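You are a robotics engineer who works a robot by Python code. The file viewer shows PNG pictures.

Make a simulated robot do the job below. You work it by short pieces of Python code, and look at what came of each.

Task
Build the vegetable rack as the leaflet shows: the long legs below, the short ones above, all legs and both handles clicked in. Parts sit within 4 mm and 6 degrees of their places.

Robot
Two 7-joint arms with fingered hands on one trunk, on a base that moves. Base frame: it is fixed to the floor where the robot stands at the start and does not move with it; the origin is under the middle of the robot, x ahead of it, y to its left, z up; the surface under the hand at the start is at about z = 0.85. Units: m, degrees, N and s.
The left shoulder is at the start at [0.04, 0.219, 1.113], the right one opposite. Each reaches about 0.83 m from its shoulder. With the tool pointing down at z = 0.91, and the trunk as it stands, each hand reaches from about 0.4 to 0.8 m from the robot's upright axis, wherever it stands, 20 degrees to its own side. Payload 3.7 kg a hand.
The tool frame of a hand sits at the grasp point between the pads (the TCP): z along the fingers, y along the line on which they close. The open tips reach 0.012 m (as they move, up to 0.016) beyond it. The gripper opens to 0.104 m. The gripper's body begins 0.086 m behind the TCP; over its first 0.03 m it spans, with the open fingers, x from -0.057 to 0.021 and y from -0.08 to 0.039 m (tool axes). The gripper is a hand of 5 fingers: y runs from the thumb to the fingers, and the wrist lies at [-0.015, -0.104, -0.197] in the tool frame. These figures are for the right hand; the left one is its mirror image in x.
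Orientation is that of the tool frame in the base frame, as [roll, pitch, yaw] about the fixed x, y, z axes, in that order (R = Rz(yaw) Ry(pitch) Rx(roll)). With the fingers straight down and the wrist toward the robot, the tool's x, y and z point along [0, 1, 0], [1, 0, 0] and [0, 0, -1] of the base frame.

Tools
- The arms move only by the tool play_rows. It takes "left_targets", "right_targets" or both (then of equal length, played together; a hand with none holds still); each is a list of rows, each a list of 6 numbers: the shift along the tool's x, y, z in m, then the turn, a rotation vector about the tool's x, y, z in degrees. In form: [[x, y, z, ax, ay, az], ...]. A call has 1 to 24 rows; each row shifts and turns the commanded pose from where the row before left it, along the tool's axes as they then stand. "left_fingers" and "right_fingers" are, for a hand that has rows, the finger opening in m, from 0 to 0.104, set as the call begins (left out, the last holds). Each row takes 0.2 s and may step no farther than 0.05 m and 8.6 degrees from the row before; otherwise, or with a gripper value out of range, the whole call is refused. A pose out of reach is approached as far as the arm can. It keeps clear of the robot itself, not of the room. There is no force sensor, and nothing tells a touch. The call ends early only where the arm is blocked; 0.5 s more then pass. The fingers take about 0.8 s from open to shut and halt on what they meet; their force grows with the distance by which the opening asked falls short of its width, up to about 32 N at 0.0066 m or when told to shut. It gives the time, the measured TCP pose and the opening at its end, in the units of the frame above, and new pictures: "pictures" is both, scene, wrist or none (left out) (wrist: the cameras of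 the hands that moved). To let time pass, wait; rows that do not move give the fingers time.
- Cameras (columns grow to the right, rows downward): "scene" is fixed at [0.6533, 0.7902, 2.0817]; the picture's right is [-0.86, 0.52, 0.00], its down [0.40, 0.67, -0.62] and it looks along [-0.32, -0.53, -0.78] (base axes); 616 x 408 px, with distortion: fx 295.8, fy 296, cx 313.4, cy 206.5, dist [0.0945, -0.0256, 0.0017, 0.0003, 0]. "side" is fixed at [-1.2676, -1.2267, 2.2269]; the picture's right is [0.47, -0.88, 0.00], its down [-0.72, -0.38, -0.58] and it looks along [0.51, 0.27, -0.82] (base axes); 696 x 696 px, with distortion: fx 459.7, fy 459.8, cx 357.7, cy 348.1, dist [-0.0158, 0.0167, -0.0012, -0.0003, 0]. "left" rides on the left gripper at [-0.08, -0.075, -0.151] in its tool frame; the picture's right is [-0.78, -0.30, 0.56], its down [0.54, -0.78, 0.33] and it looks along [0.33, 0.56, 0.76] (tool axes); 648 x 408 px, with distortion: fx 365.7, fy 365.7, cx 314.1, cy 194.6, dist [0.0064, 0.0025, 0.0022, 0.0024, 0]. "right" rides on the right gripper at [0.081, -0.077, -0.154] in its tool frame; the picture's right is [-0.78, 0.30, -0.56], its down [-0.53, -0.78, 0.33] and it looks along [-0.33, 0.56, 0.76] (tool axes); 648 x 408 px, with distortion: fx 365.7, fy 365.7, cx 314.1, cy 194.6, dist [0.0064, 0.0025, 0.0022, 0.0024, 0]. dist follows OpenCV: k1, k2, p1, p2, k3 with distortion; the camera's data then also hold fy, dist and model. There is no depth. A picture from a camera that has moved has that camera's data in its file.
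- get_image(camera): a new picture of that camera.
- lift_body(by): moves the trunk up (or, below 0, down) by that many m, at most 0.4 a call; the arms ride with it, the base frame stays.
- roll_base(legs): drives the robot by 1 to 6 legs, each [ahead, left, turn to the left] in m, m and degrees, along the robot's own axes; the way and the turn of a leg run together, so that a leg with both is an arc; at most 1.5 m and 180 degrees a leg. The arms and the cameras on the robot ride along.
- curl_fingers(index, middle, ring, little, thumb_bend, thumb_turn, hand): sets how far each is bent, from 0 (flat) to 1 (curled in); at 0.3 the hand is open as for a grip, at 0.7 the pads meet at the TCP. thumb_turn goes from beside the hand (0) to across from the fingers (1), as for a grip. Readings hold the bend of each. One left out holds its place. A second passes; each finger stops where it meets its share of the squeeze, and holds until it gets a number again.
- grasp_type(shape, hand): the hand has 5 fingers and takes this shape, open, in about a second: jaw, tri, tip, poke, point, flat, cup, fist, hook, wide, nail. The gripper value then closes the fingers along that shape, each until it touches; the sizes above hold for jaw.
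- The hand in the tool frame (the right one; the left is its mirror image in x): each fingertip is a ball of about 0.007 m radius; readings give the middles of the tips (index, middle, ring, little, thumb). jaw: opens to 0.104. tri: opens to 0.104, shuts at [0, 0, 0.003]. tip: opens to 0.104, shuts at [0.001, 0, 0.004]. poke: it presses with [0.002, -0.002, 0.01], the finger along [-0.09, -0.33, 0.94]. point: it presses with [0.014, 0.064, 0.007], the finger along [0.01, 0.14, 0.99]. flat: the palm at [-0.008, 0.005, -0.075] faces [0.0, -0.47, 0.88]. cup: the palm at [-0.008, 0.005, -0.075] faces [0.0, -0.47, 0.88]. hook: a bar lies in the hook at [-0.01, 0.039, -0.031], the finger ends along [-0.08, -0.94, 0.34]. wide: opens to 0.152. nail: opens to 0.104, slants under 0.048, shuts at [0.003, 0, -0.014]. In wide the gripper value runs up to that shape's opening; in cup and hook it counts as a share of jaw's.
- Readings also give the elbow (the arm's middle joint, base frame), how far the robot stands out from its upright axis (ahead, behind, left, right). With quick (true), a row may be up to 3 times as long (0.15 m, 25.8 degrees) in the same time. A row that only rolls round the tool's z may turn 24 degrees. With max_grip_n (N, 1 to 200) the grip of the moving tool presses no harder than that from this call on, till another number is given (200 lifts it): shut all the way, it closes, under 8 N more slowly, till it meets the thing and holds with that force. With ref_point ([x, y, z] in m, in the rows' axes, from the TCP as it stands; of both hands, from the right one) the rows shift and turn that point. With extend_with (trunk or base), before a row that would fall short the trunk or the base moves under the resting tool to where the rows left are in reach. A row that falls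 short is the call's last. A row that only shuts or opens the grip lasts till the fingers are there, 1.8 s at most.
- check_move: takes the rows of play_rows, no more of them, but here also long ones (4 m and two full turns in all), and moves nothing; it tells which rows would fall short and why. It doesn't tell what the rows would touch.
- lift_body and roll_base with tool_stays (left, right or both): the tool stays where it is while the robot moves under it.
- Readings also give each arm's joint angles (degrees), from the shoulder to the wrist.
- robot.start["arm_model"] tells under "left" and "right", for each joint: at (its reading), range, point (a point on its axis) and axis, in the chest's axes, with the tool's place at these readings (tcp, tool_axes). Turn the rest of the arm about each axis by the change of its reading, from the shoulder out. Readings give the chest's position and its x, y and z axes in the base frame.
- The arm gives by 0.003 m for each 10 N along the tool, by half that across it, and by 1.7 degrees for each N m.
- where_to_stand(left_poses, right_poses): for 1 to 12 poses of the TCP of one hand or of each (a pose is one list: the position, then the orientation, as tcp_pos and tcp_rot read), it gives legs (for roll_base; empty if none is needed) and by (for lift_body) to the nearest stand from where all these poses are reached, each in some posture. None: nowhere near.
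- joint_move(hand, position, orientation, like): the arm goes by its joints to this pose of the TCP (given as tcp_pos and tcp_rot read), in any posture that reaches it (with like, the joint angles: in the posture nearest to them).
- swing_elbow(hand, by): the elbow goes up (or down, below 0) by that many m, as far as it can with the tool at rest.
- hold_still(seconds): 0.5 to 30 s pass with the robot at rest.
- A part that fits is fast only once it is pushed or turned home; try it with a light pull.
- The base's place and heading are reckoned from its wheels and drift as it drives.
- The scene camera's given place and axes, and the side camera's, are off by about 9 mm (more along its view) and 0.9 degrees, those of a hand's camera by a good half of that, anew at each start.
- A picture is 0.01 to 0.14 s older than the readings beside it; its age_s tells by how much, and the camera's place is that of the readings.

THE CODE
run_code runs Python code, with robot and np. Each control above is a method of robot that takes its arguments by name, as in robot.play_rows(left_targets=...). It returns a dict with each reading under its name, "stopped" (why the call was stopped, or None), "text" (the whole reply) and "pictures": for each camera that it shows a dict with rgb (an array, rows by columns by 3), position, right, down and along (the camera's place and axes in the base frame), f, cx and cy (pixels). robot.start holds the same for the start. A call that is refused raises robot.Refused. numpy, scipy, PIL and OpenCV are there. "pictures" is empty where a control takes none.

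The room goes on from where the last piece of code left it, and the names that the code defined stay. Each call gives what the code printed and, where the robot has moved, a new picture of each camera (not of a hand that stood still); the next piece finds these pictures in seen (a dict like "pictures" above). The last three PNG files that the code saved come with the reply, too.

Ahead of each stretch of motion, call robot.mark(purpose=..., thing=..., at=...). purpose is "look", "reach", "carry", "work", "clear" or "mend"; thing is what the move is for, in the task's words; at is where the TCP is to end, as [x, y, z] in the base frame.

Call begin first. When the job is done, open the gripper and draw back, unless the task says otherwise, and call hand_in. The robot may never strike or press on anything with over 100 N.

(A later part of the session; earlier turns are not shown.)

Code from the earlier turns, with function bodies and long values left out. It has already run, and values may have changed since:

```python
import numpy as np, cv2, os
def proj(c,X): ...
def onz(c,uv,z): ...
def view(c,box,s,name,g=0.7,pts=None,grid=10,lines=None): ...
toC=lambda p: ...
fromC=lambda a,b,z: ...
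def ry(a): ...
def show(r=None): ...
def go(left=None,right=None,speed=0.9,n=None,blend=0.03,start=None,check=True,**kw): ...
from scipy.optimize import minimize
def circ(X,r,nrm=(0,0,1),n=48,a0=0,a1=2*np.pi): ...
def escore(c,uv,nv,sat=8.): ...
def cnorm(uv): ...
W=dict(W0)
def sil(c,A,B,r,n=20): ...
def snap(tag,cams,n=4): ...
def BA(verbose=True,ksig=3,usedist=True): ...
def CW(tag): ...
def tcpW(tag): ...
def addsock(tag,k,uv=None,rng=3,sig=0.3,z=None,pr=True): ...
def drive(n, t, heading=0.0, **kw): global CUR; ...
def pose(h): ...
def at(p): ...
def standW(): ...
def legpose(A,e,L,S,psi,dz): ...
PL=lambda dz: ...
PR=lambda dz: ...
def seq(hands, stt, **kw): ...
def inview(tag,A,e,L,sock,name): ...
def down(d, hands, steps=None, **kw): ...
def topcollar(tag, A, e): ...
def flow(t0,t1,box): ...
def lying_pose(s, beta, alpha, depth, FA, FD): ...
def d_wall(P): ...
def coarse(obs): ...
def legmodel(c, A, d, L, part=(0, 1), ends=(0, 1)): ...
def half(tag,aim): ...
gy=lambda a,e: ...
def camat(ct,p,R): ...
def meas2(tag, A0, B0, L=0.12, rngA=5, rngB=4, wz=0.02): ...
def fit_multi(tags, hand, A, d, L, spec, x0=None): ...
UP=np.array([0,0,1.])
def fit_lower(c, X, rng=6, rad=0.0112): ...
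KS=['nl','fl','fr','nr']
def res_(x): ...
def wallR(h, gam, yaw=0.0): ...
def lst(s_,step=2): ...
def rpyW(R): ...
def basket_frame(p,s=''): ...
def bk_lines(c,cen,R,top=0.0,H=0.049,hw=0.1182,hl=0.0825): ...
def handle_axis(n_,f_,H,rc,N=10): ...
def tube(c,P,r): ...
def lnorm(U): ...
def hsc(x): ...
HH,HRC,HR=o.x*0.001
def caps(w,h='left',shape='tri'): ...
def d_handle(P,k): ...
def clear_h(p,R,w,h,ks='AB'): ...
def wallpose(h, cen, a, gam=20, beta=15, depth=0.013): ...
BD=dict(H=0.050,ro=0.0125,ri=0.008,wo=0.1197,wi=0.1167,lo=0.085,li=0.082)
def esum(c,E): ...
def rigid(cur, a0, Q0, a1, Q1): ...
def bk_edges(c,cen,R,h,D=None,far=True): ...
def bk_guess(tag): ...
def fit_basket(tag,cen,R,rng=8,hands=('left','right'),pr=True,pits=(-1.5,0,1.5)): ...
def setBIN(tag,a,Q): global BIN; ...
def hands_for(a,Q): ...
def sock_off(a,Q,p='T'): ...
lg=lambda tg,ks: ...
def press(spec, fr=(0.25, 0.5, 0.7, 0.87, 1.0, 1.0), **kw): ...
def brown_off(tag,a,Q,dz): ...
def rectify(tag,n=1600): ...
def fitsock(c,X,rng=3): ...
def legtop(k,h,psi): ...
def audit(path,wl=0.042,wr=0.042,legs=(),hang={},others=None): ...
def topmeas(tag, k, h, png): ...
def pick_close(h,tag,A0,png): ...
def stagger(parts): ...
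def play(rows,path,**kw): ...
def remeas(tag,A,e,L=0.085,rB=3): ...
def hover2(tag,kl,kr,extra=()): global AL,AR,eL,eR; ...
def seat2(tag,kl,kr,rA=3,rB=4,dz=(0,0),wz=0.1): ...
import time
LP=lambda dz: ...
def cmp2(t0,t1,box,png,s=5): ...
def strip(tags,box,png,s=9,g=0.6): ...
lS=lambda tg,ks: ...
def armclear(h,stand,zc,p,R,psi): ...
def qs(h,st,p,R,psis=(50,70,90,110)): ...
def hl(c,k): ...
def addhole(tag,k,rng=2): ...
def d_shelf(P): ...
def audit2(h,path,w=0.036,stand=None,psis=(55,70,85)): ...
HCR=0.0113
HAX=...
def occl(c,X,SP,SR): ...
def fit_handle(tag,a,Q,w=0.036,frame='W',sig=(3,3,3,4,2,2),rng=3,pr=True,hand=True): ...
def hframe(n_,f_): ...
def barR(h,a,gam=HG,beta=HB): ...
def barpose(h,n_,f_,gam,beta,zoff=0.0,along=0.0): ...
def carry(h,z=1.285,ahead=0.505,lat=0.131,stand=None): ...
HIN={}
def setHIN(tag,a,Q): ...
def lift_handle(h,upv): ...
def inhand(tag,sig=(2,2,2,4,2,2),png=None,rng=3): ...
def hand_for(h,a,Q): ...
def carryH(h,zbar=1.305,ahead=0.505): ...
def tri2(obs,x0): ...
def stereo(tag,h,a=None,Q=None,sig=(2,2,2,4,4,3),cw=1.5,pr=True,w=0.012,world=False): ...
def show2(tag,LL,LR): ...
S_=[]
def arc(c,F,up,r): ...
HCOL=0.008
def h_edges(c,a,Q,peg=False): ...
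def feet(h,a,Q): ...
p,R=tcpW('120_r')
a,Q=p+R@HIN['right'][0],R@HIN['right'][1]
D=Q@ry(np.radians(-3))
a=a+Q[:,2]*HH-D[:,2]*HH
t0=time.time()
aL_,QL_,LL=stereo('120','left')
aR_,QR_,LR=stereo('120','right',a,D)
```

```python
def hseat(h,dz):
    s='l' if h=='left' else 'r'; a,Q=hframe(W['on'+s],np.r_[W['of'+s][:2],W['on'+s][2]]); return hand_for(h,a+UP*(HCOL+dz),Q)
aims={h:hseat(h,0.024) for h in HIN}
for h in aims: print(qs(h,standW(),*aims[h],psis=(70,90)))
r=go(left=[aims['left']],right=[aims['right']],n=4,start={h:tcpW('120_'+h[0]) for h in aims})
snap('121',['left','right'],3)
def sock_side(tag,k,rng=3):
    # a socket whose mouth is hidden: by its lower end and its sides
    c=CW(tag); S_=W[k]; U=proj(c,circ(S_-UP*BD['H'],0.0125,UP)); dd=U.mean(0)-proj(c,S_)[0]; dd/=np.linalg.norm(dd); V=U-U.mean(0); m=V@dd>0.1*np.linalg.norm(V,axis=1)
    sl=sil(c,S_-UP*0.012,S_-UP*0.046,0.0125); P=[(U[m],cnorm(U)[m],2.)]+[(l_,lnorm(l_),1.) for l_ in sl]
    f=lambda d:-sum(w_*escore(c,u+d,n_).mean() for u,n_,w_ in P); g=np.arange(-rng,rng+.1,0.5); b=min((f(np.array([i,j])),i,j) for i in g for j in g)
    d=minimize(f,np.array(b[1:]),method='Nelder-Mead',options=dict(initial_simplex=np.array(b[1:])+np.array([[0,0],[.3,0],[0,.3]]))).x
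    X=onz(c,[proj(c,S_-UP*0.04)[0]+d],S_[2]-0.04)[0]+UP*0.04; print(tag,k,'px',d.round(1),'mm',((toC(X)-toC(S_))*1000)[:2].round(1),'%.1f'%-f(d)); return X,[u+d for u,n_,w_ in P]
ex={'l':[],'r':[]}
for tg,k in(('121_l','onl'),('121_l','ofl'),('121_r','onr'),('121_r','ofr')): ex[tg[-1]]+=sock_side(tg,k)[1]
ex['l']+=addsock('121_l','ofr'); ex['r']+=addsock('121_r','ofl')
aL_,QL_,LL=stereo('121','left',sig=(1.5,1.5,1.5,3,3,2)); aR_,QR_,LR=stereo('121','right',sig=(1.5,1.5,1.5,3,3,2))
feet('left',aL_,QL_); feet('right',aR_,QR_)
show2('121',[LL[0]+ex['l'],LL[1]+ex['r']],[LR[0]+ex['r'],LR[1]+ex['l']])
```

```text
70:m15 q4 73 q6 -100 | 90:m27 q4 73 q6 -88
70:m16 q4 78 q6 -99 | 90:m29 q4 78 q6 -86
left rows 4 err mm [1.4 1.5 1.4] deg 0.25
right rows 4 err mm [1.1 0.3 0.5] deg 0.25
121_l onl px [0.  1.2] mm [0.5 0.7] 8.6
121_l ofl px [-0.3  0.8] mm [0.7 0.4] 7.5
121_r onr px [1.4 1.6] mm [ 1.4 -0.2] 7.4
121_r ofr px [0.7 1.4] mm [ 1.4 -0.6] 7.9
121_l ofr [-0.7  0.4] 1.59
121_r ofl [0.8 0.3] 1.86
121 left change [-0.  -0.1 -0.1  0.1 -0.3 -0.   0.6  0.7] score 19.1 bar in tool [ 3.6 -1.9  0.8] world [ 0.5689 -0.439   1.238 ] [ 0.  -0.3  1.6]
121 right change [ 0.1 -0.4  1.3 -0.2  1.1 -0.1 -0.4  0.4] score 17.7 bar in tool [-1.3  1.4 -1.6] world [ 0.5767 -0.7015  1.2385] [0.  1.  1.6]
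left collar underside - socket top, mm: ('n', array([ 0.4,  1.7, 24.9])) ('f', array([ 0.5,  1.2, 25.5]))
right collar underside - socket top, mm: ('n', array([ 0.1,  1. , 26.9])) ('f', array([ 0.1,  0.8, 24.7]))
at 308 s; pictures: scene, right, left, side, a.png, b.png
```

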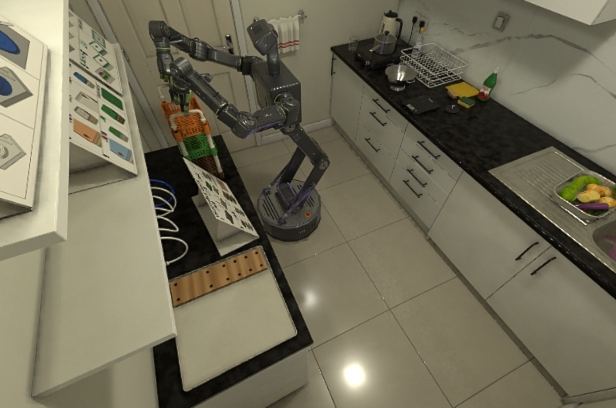

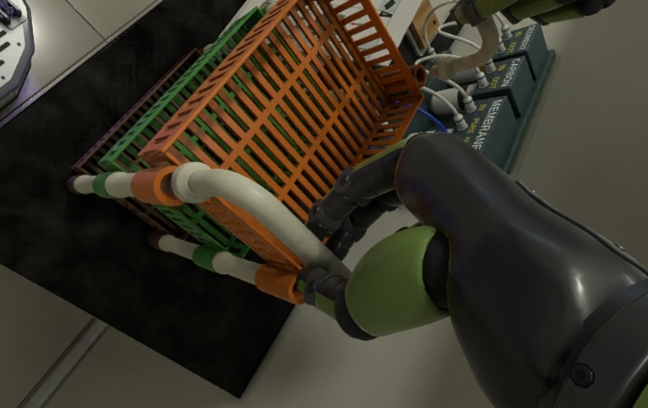

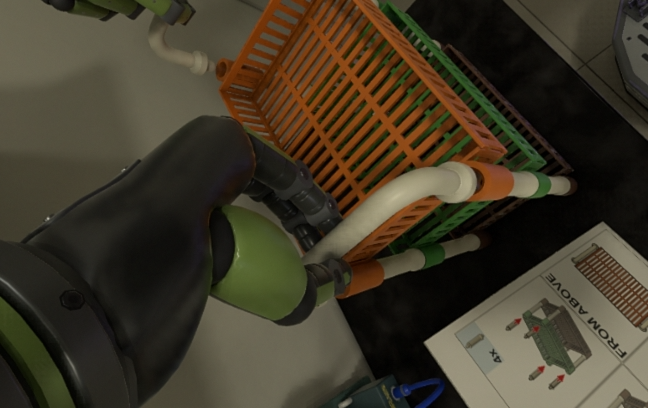

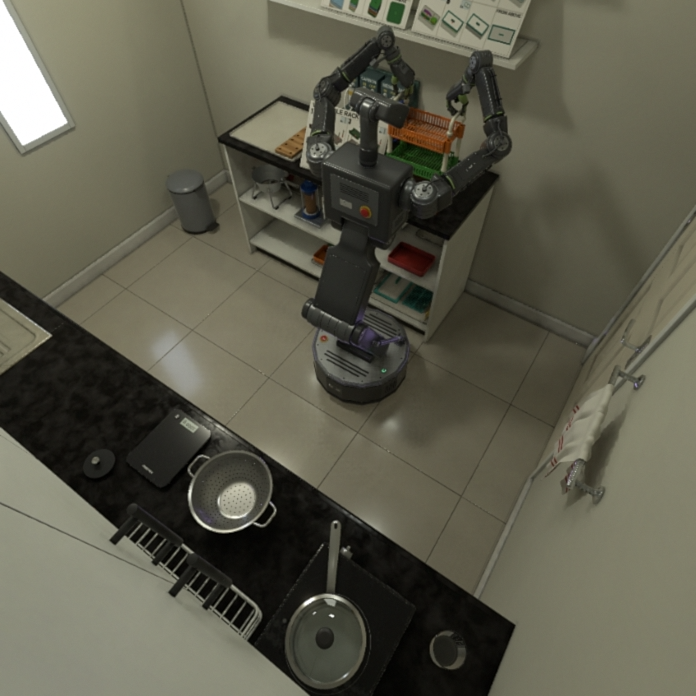

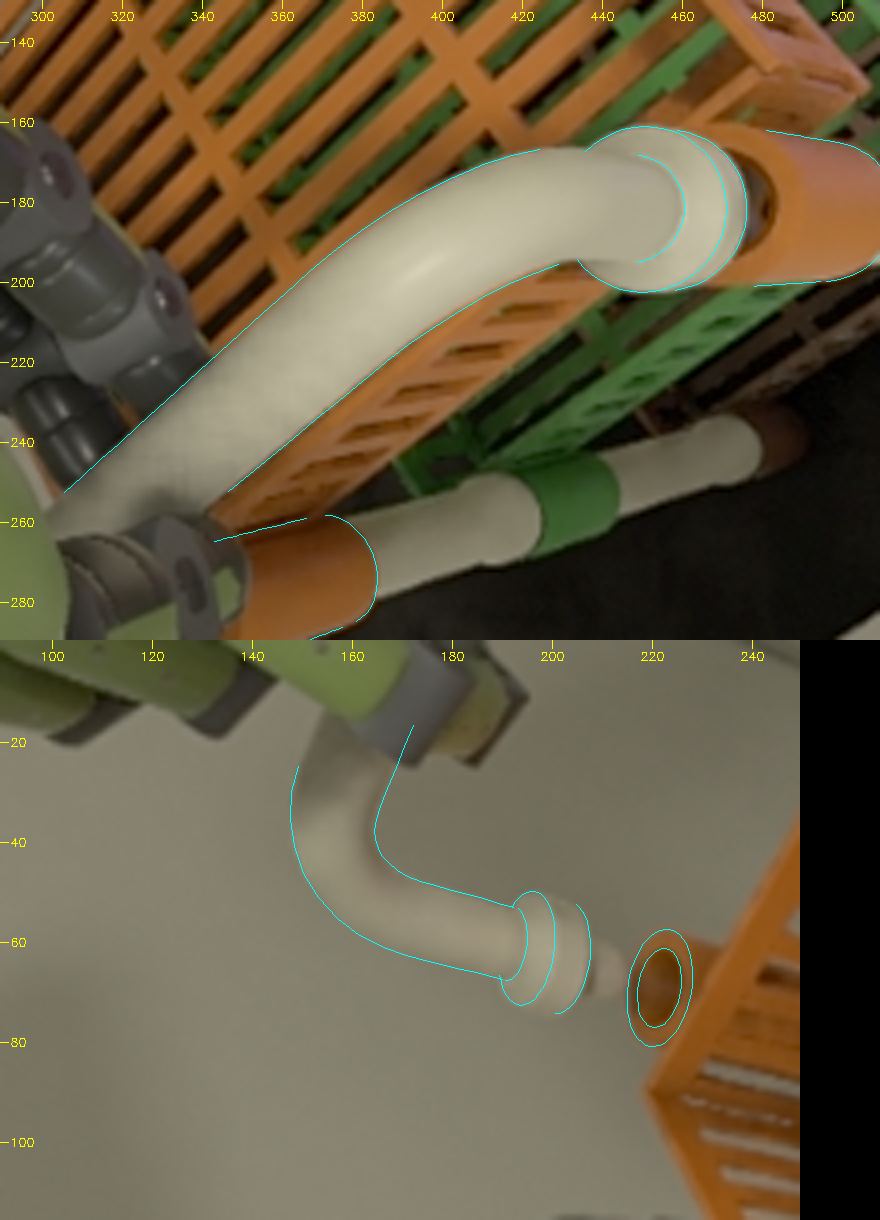

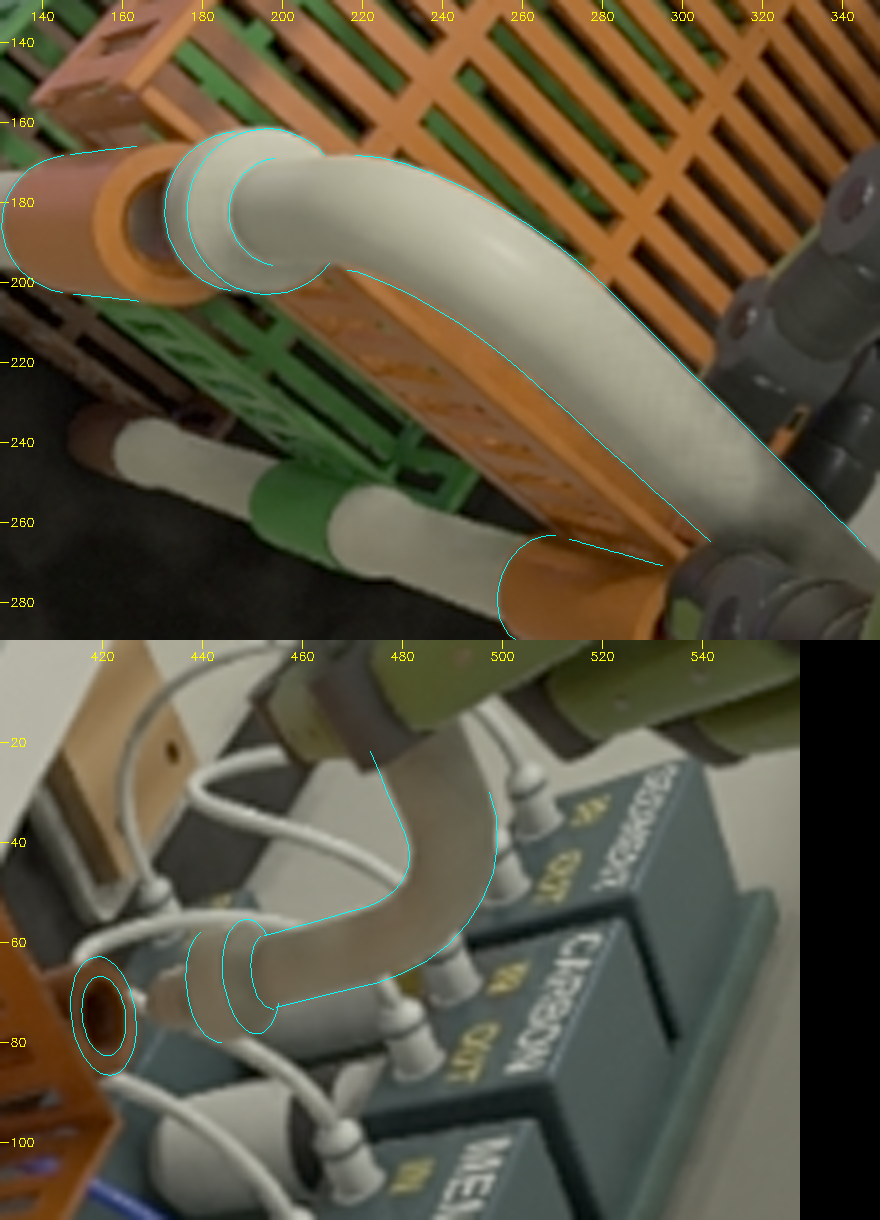

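```python
OFF={'left':fromC(0.0006,0.0005,0),'right':fromC(0.0013,-0.0004,0)}
def hseat(h,dz):
    s='l' if h=='left' else 'r'; a,Q=hframe(W['on'+s],np.r_[W['of'+s][:2],W['on'+s][2]]); return hand_for(h,a+OFF[h]+UP*(HCOL+dz),Q)
stt={h:tcpW('121_'+h[0]) for h in HIN}
seq({h:[hseat(h,d) for d in(0.021,0.017,0.012,0.007,0.003,0.001)] for h in HIN},stt)
snap('122',['left','right'],3)
ex={'l':[],'r':[]}
for tg,k in(('122_l','onl'),('122_l','ofl'),('122_r','onr'),('122_r','ofr')): ex[tg[-1]]+=sock_side(tg,k)[1]
aL_,QL_,LL=stereo('122','left',sig=(1.5,1.5,2,4,3,2)); aR_,QR_,LR=stereo('122','right',sig=(1.5,1.5,2,4,3,2))
feet('left',aL_,QL_); feet('right',aR_,QR_)
show2('122',[LL[0]+ex['l'],LL[1]],[LR[0]+ex['r'],LR[1]])
```

```text
right short of the aim, mm [-1.3 -1.5  1.2] deg 0.44 [[0.0084, 0.0114, 0.0026], [-0.0099, 0.0128, 0.0033]] [-0.0009, -0.0093, 0.0008]
left short of the aim, mm [-1.3 -0.5 -0.6] deg 0.42 [[-0.0081, 0.0086, 0.0034], [0.0095, 0.0103, 0.0033]] [0.0009, -0.0123, 0.0016]
122_l onl px [0.2 0.2] mm [-0.1  0.2] 8.3
122_l ofl px [-0.1  0.2] mm [0.2 0.1] 7.1
122_r onr px [0.1 0.4] mm [ 0.2 -0.2] 7.1
122_r ofr px [-0.5  0.7] mm [-0.1 -0.7] 7.1
122 left change [ 0.1  0.2  0.2  0.5  0.5 -0.1  0.3  1. ] score 20.1 bar in tool [ 3.7 -2.2  0.6] world [ 0.5684 -0.4404  1.2135] [0.5 0.3 2. ]
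122 right change [-0.3 -0.   0.3  0.5  0.5 -0.  -0.1 -0.3] score 18.5 bar in tool [-1.1  1.3 -1.9] world [ 0.5761 -0.7028  1.2147] [0.1 0.8 1.6]
left collar underside - socket top, mm: ('n', array([-0.2, -0.1,  1.2])) ('f', array([-0.1,  0.4,  0.3]))
right collar underside - socket top, mm: ('n', array([-0.5, -0.3,  2.8])) ('f', array([-0.5, -0.5,  1. ]))
at 310 s; pictures: scene, right, left, side, a.png, b.png
```

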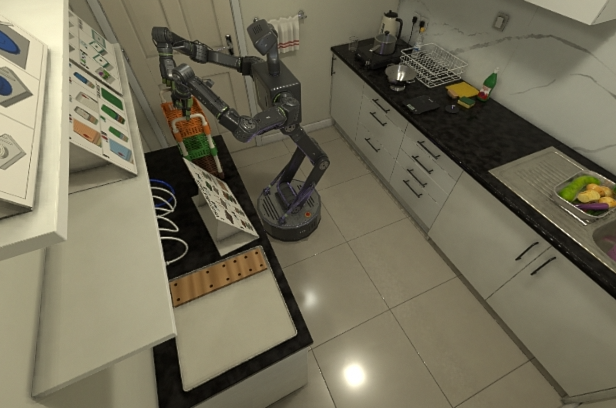

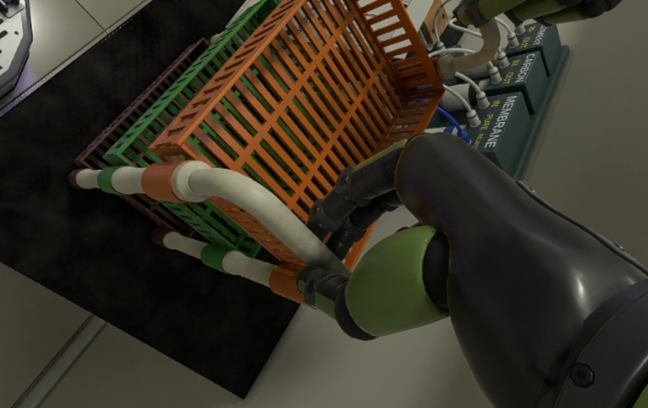

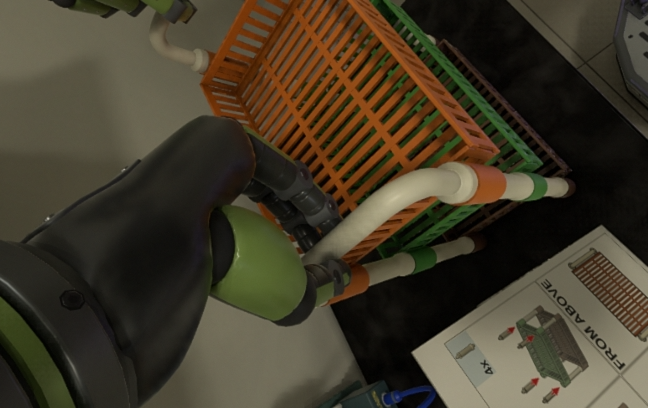

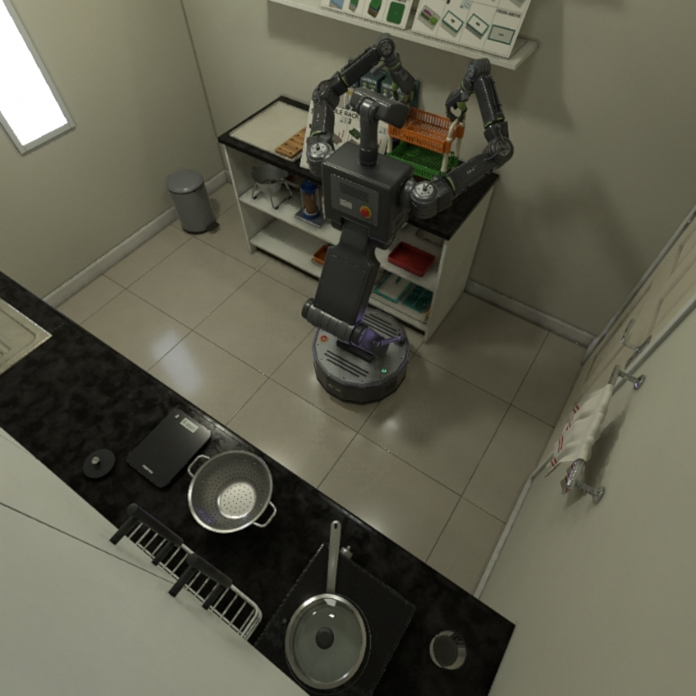

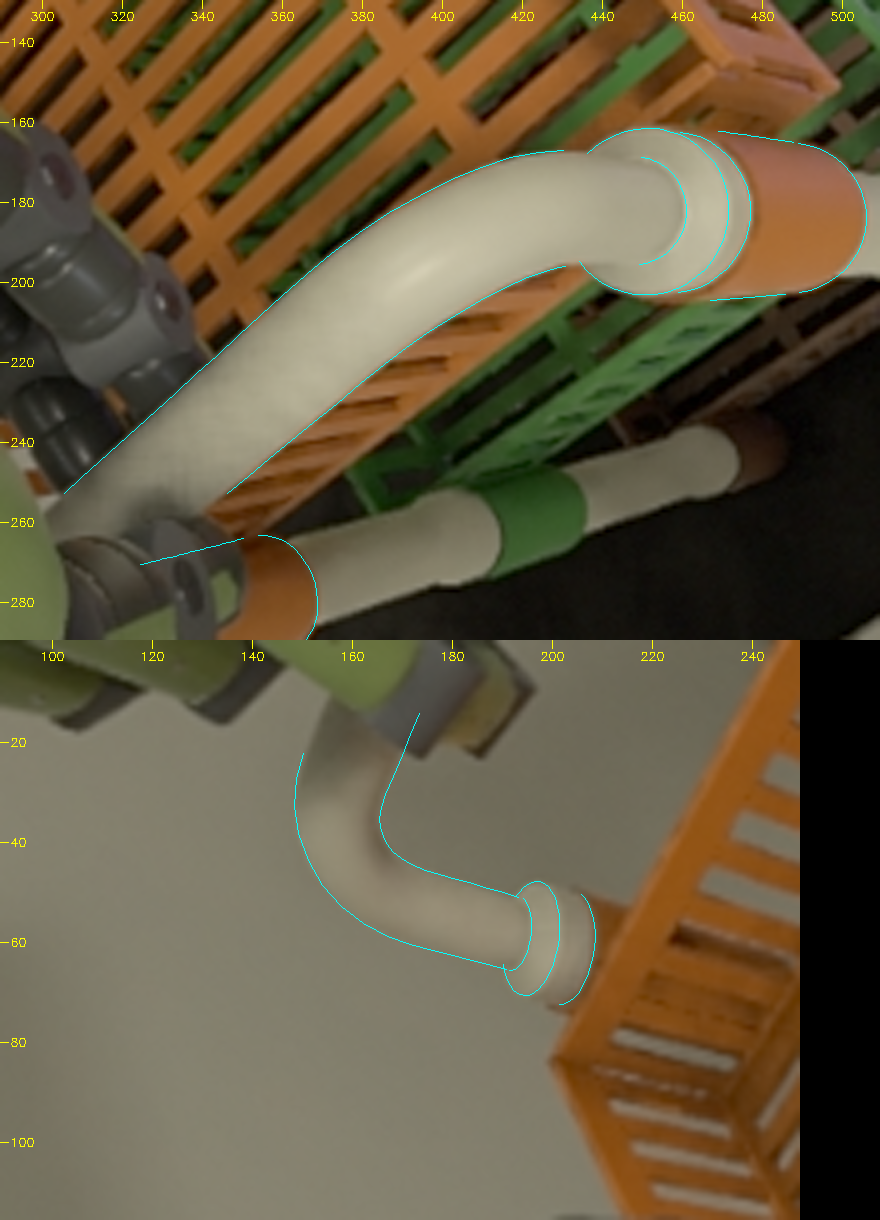

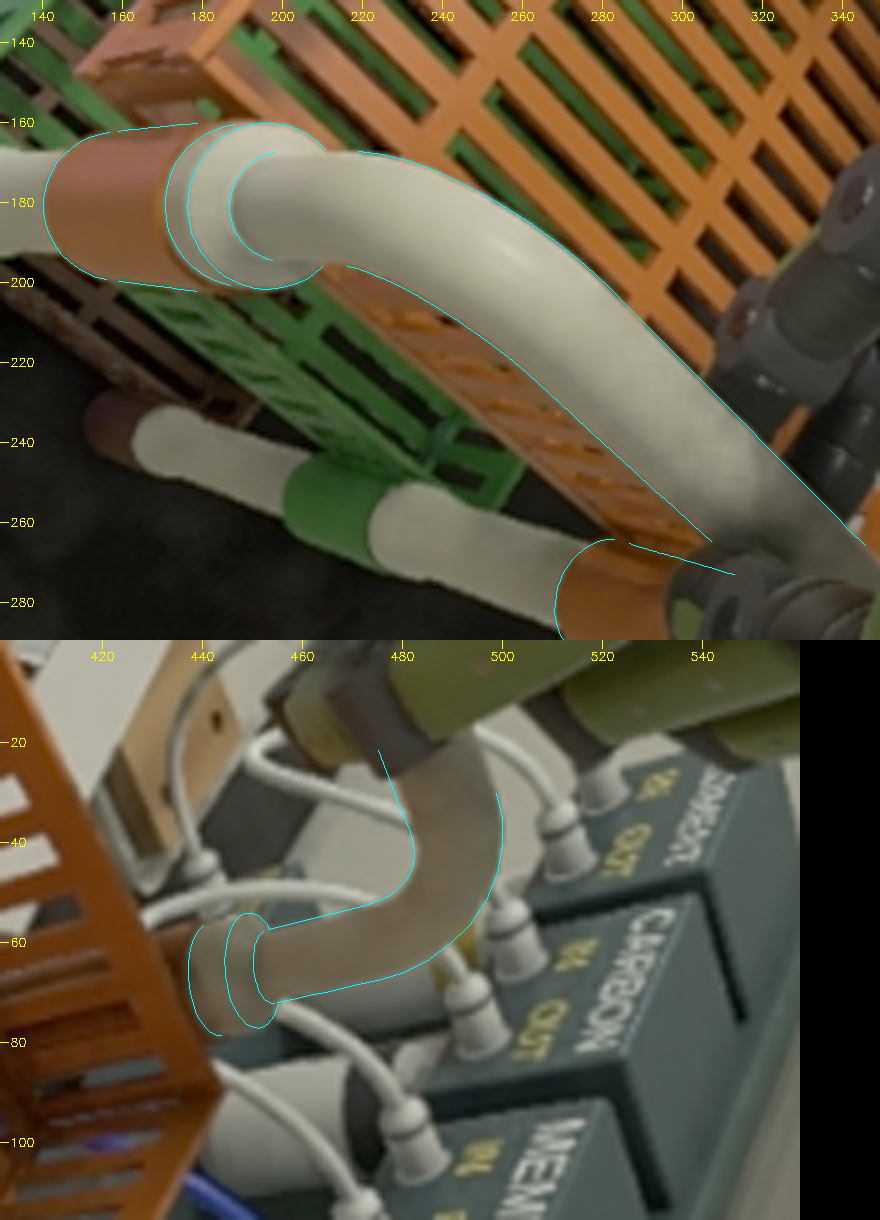

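```python
robot.mark(purpose='work',thing='handles: push until they click',at=at(pose('right')[0]-UP*0.003))
press({'left':(0.001,20),'right':(0.002,20)})
snap('123',['left','right'],3)
ex={'l':[],'r':[]}
for tg,k in(('123_l','onl'),('123_l','ofl'),('123_r','onr'),('123_r','ofr')): ex[tg[-1]]+=sock_side(tg,k,rng=5)[1]
def seated(h): 
    s='l' if h=='left' else 'r'; a,Q=hframe(W['on'+s],np.r_[W['of'+s][:2],W['on'+s][2]]); return a+UP*HCOL,Q
aL_,QL_,LL=stereo('123','left',*seated('left'),sig=(2,2,2,4,3,2)); aR_,QR_,LR=stereo('123','right',*seated('right'),sig=(2,2,2,4,3,2))
feet('left',aL_,QL_); feet('right',aR_,QR_)
show2('123',[LL[0]+ex['l'],LL[1]],[LR[0]+ex['r'],LR[1]])
```

```text
left asked [ 0.8  0.6 -6.6] moved [ 1.5 -0.8 -1.6] [[-0.0083, 0.0071, 0.0019], [0.0087, 0.0095, 0.0027]] [0.0009, -0.0123, 0.0016]
right asked [ 0.8 -0.6 -7.6] moved [ 0.8  0.8 -1.5] [[0.0079, 0.0111, 0.003], [-0.0095, 0.013, 0.0022]] [-0.0009, -0.0093, 0.0008]
123_l onl px [-0.9 -0.1] mm [ 0.4 -0.4] 8.3
123_l ofl px [-1.2 -0.2] mm [ 1.1 -0.7] 7.1
123_r onr px [1.3 1. ] mm [1.1 0.1] 7.1
123_r ofr px [1.1 1. ] mm [ 1.6 -0. ] 7.2
123 left change [ 0.1 -0.6  1.4  0.1 -0.4  0.   0.   1.1] score 19.4 bar in tool [ 3.9 -2.7 -1.6] world [ 0.569  -0.441   1.2141] [ 0.1 -0.4  1.8]
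123 right change [ 1.1  0.   1.7 -0.4  0.5 -0.4 -1.5  0.3] score 18.5 bar in tool [-2.   1.6 -3.5] world [ 0.5772 -0.7027  1.2145] [-0.4  0.5  1.3]
left collar underside - socket top, mm: ('n', array([ 0.5, -0.5,  0.9])) ('f', array([ 0.6, -0.5,  1.8]))
right collar underside - socket top, mm: ('n', array([0.6, 0.1, 2.3])) ('f', array([ 0.6, -0.8,  1.2]))
at 311 s; pictures: scene, side, a.png, b.png
```

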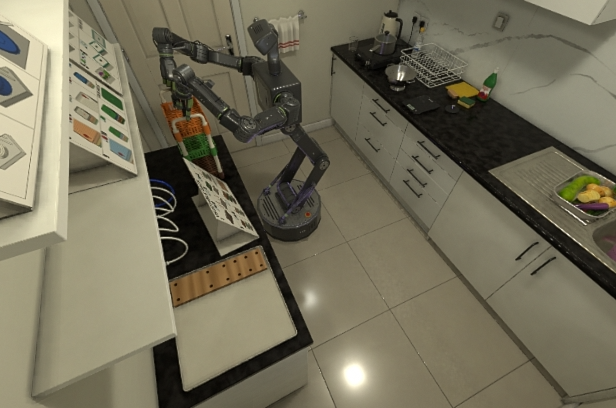

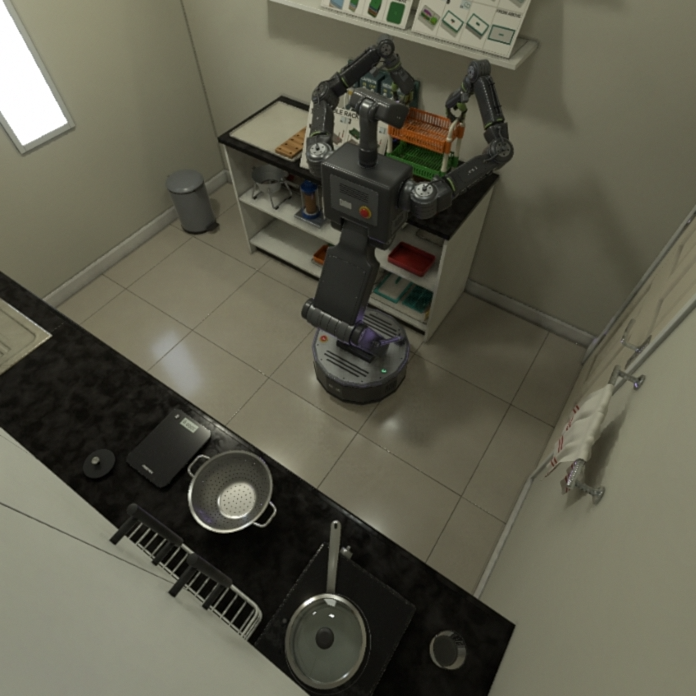

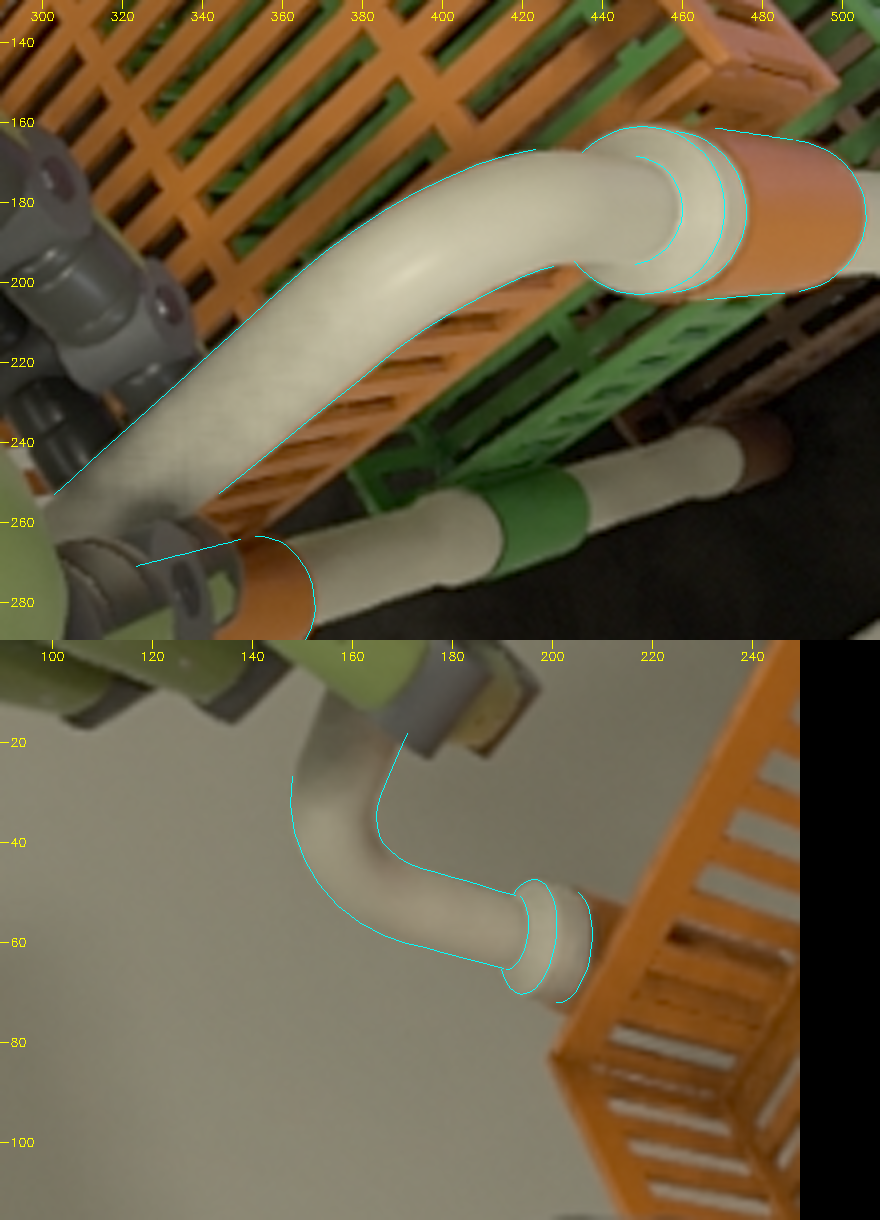

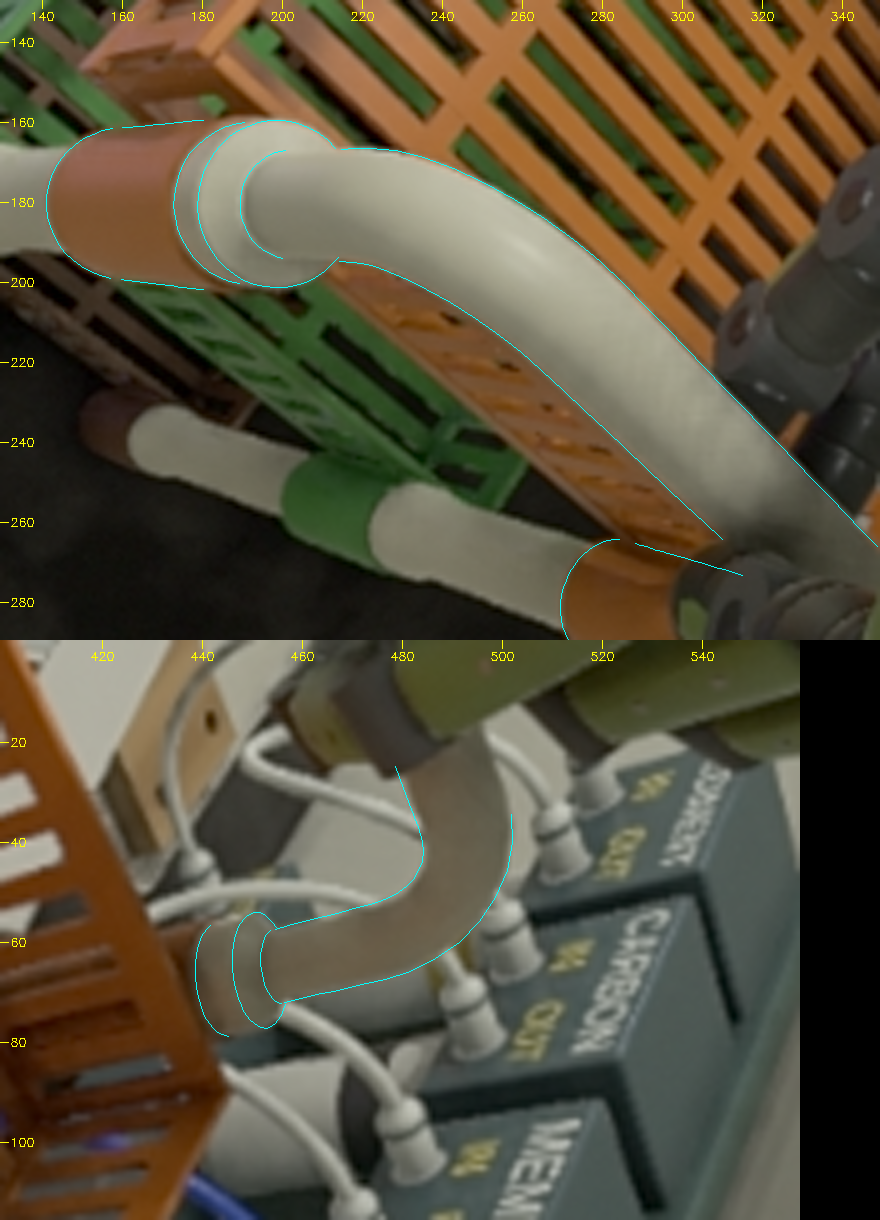

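```python
robot.mark(purpose='work',thing='handles: light pull to try the clicks',at=at(pose('right')[0]+UP*0.006))
press({'left':(-0.0065,-18),'right':(-0.0065,-20)},fr=(0.3,0.7,1.0))
snap('124',['left','right'],3)
cmp2('123_l','124_l',(340,130,600,300),'a.png',s=4); cmp2('123_r','124_r',(50,130,310,300),'b.png',s=4)
from PIL import Image
ims=[]
for t,box in(('123_l',(170,30,240,90)),('124_l',(170,30,240,90)),('123_r',(410,35,480,95)),('124_r',(410,35,480,95))):
    view(CW(t),box,9,'c.png',grid=10,g=0.6); ims.append(Image.open('c.png').copy())
im=Image.new('RGB',(ims[0].width*2,ims[0].height*2))
for i,x in enumerate(ims): im.paste(x,((i%2)*x.width,(i//2)*x.height))
im.save('c.png')
```

```text
left asked [-0.7 -0.6 11.6] moved [1.5 2.2 6.6] [[-0.0071, 0.0068, 0.0048], [0.009, 0.0093, 0.0031]] [0.0005, -0.0139, 0.0035]
right asked [-0.9  0.6 12.1] moved [1.5 0.5 4.8] [[0.0079, 0.0082, 0.0013], [-0.0077, 0.0135, 0.0024]] [-0.001, -0.0067, 0.0009]
at 312 s; pictures: scene, right, left, side, a.png, b.png, c.png
```

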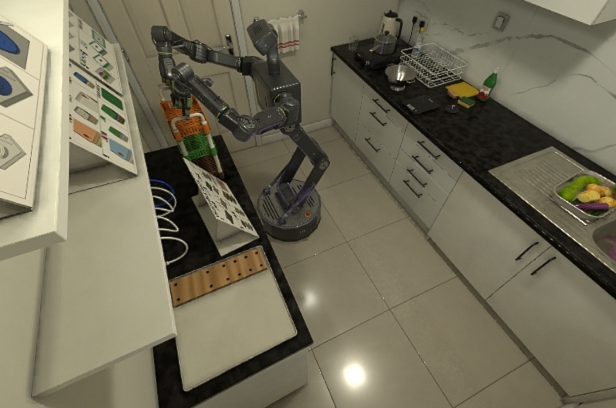

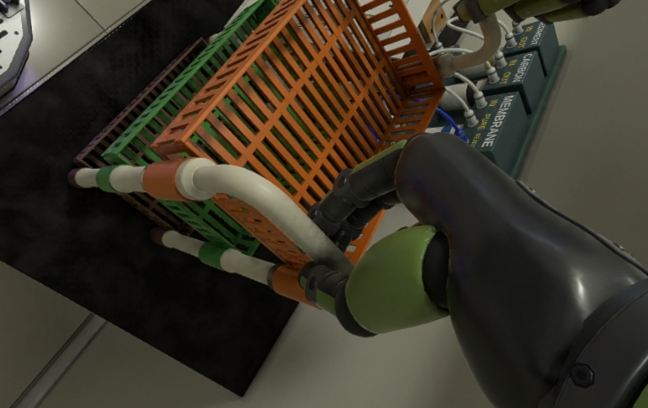

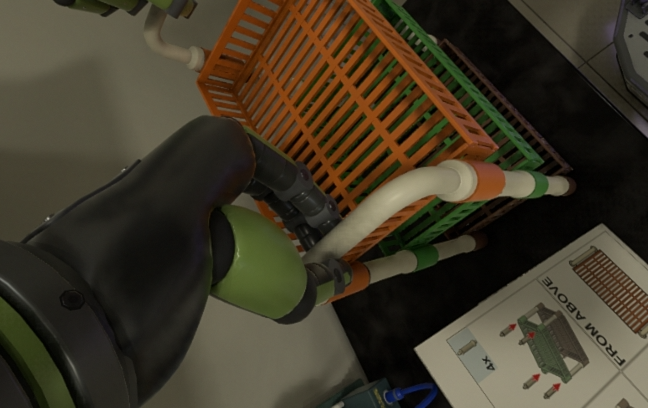

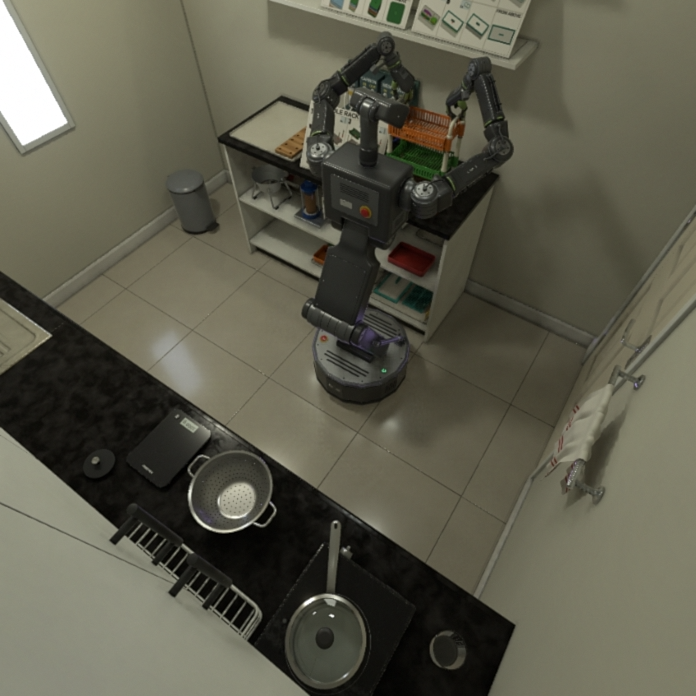

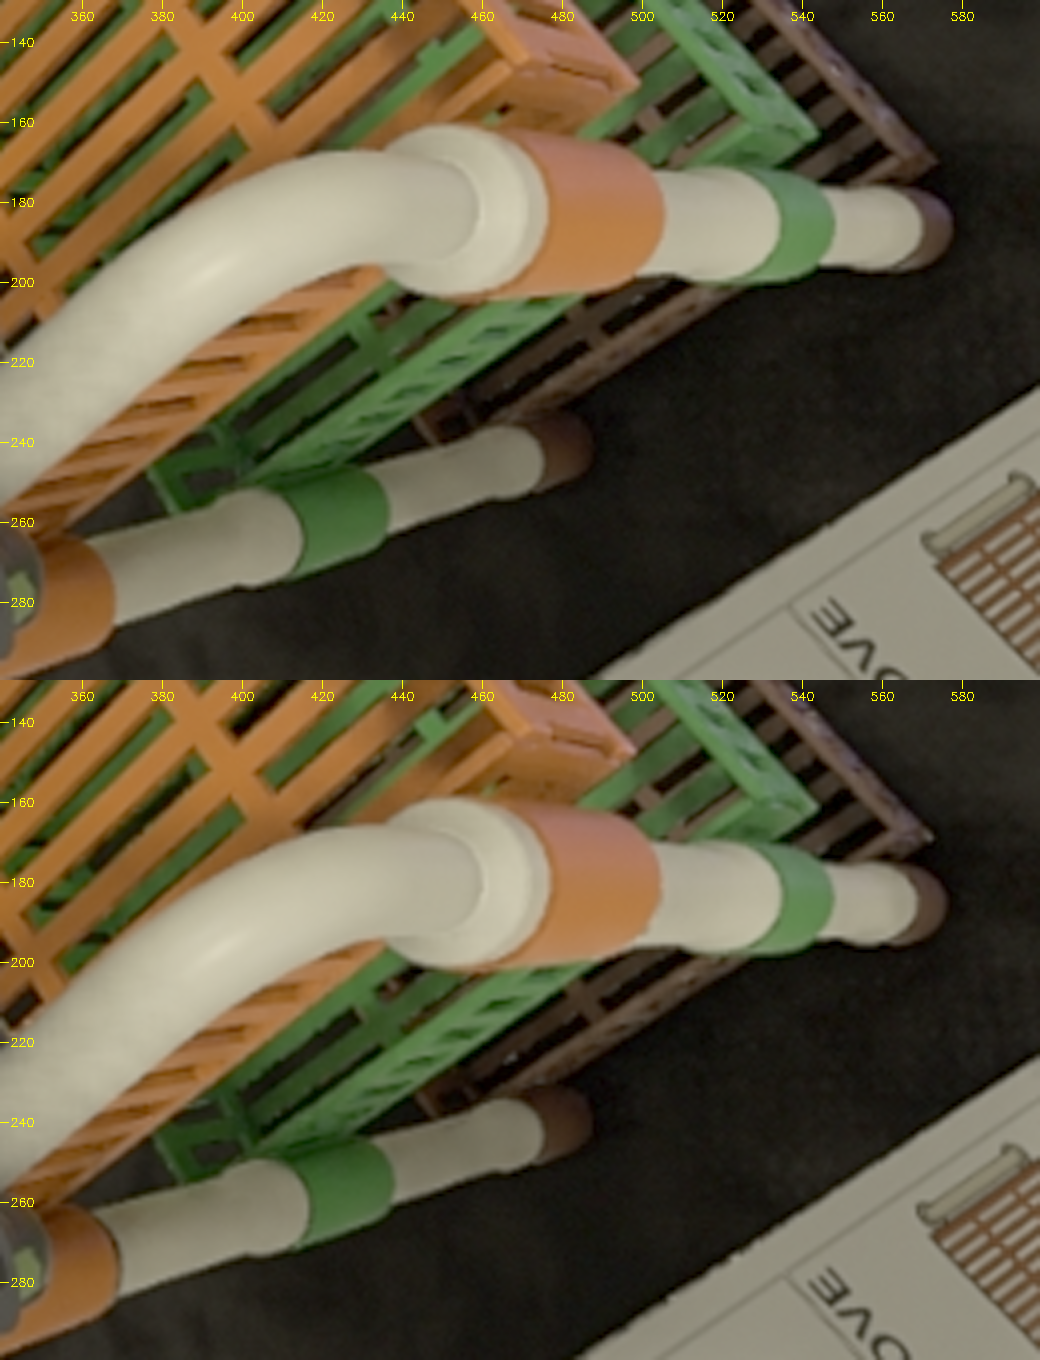

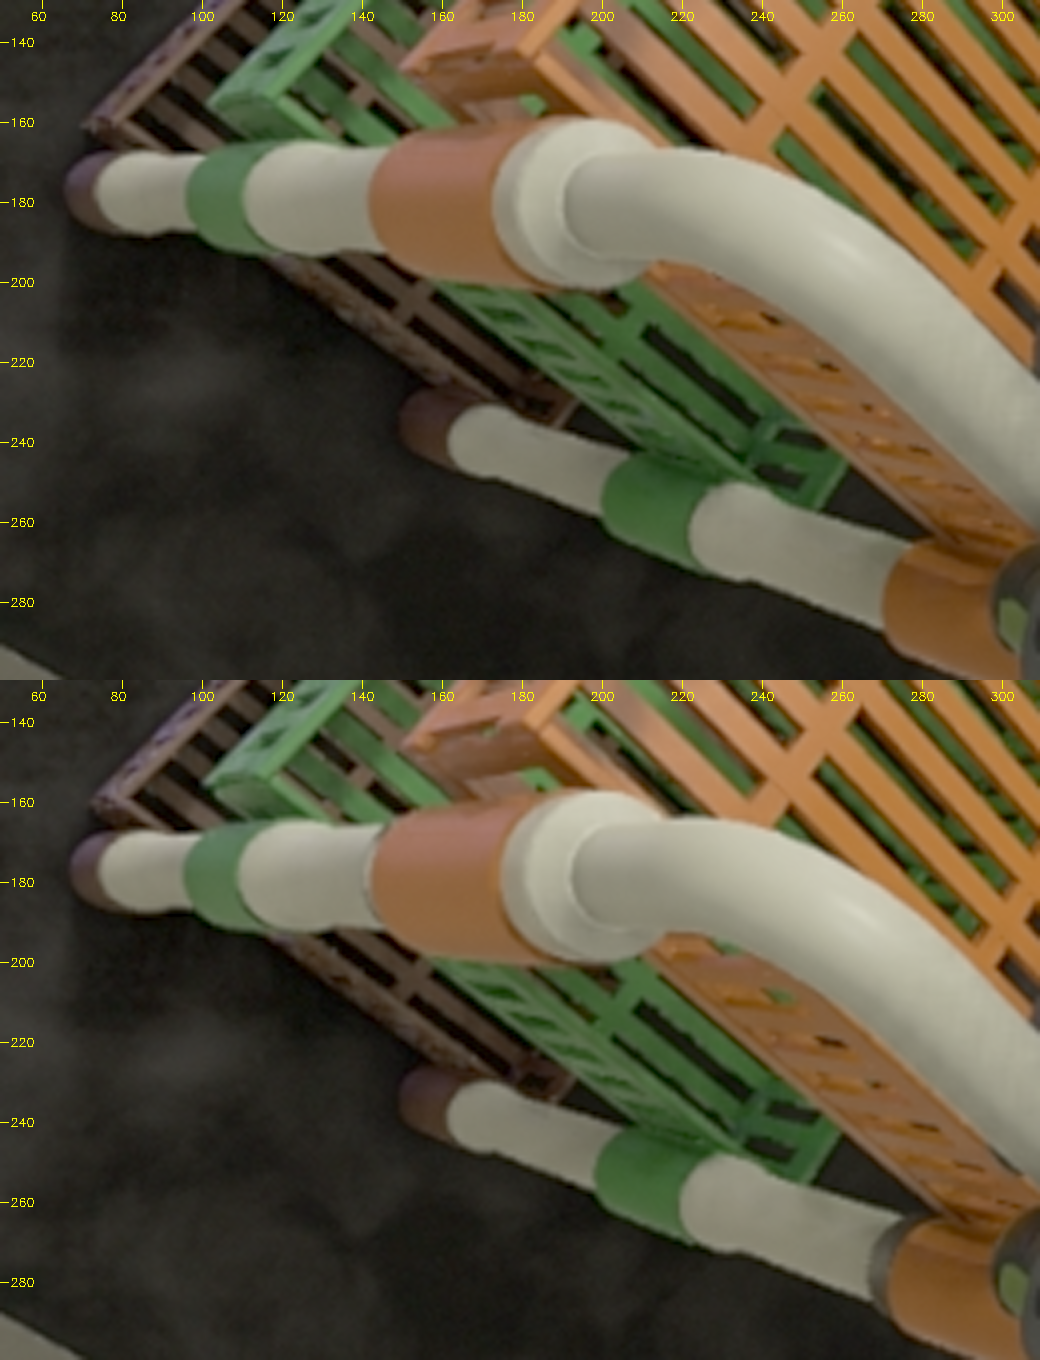

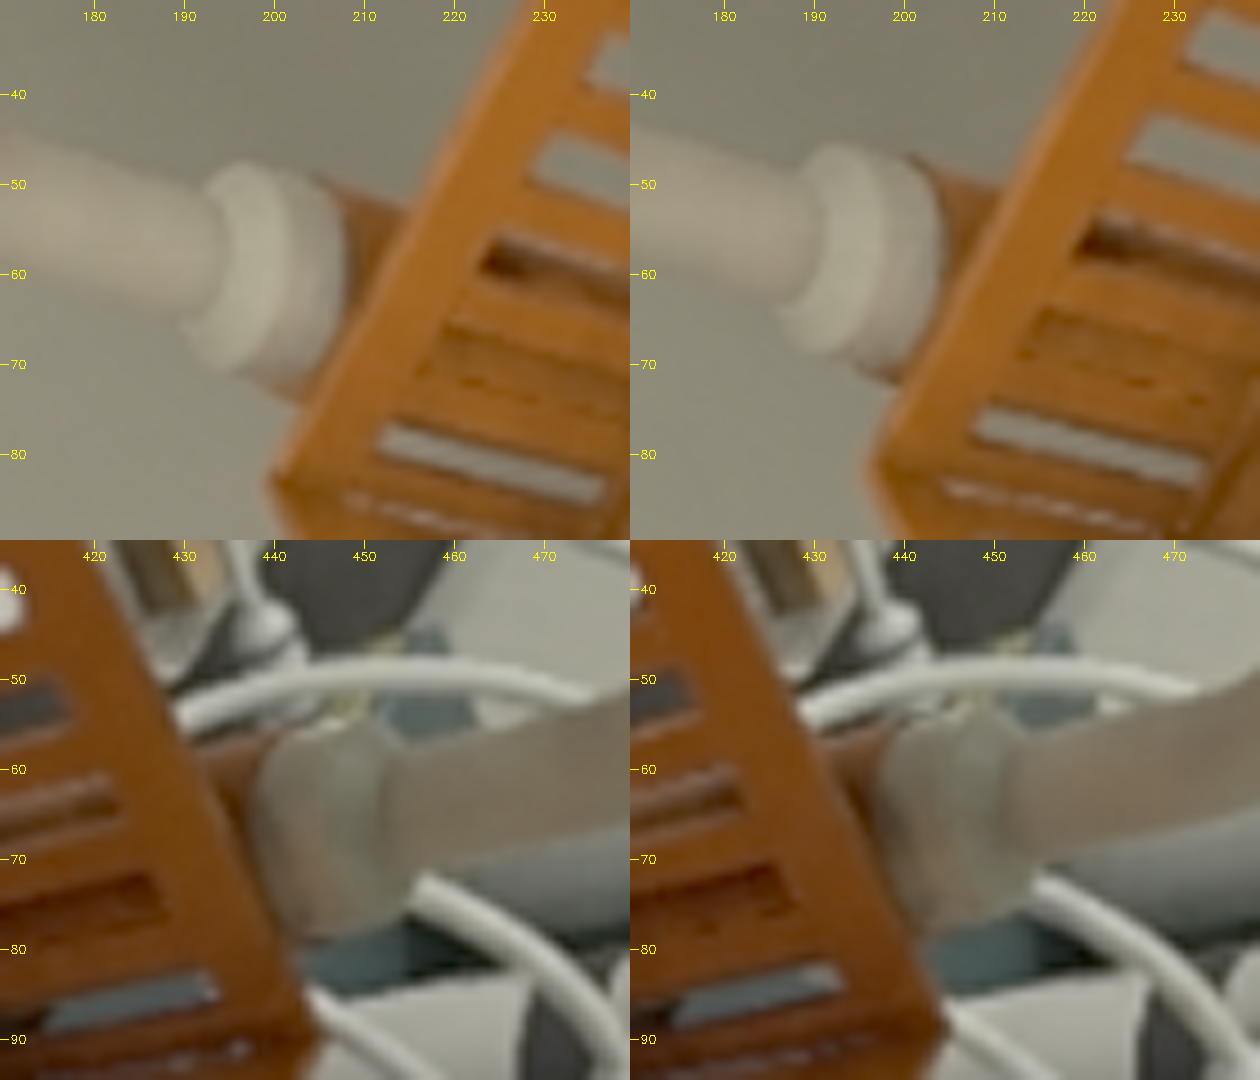

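```python
robot.mark(purpose='work',thing='handles: set the top basket down again',at=at(pose('right')[0]-UP*0.007))
press({'left':(0.0075,14),'right':(0.0075,14)},fr=(0.3,0.6,0.85,1.0))
snap('125',['left','right'],3)
ex={'l':[],'r':[]}
for tg,k in(('125_l','onl'),('125_l','ofl'),('125_r','onr'),('125_r','ofr')): ex[tg[-1]]+=sock_side(tg,k,rng=6)[1]
cmp2('123_l','125_l',(340,130,600,300),'a.png',s=4); cmp2('123_r','125_r',(50,130,310,300),'b.png',s=4)
for h in HIN: print(h,((toC(tcpW('125_'+h[0])[0])-toC(tcpW('123_'+h[0])[0]))*1000).round(1))
```

```text
left asked [  0.5   0.4 -11.4] moved [-1.2 -2.3 -7.2] [[-0.0094, 0.0061, 0.0024], [0.009, 0.0093, 0.0031]] [0.0005, -0.0139, 0.0035]
right asked [  0.6  -0.4 -11.4] moved [-1.5 -2.7 -9.9] [[0.0088, 0.0077, 0.0028], [-0.0076, 0.0113, 0.0019]] [0.0005, -0.0071, 0.001]
125_l onl px [-0.   0.2] mm [0.1 0.1] 8.4
125_l ofl px [-0.4 -0.8] mm [-0.  -0.8] 7.2
125_r onr px [-0.5  0.7] mm [ 0.1 -0.6] 6.9
125_r ofr px [-0.8  1.2] mm [-0.  -1.2] 6.8
right [ 0.3 -1.6 -4.6]
left [ 0.3 -0.1 -0.4]
at 314 s; pictures: scene, right, left, side, a.png, b.png
```

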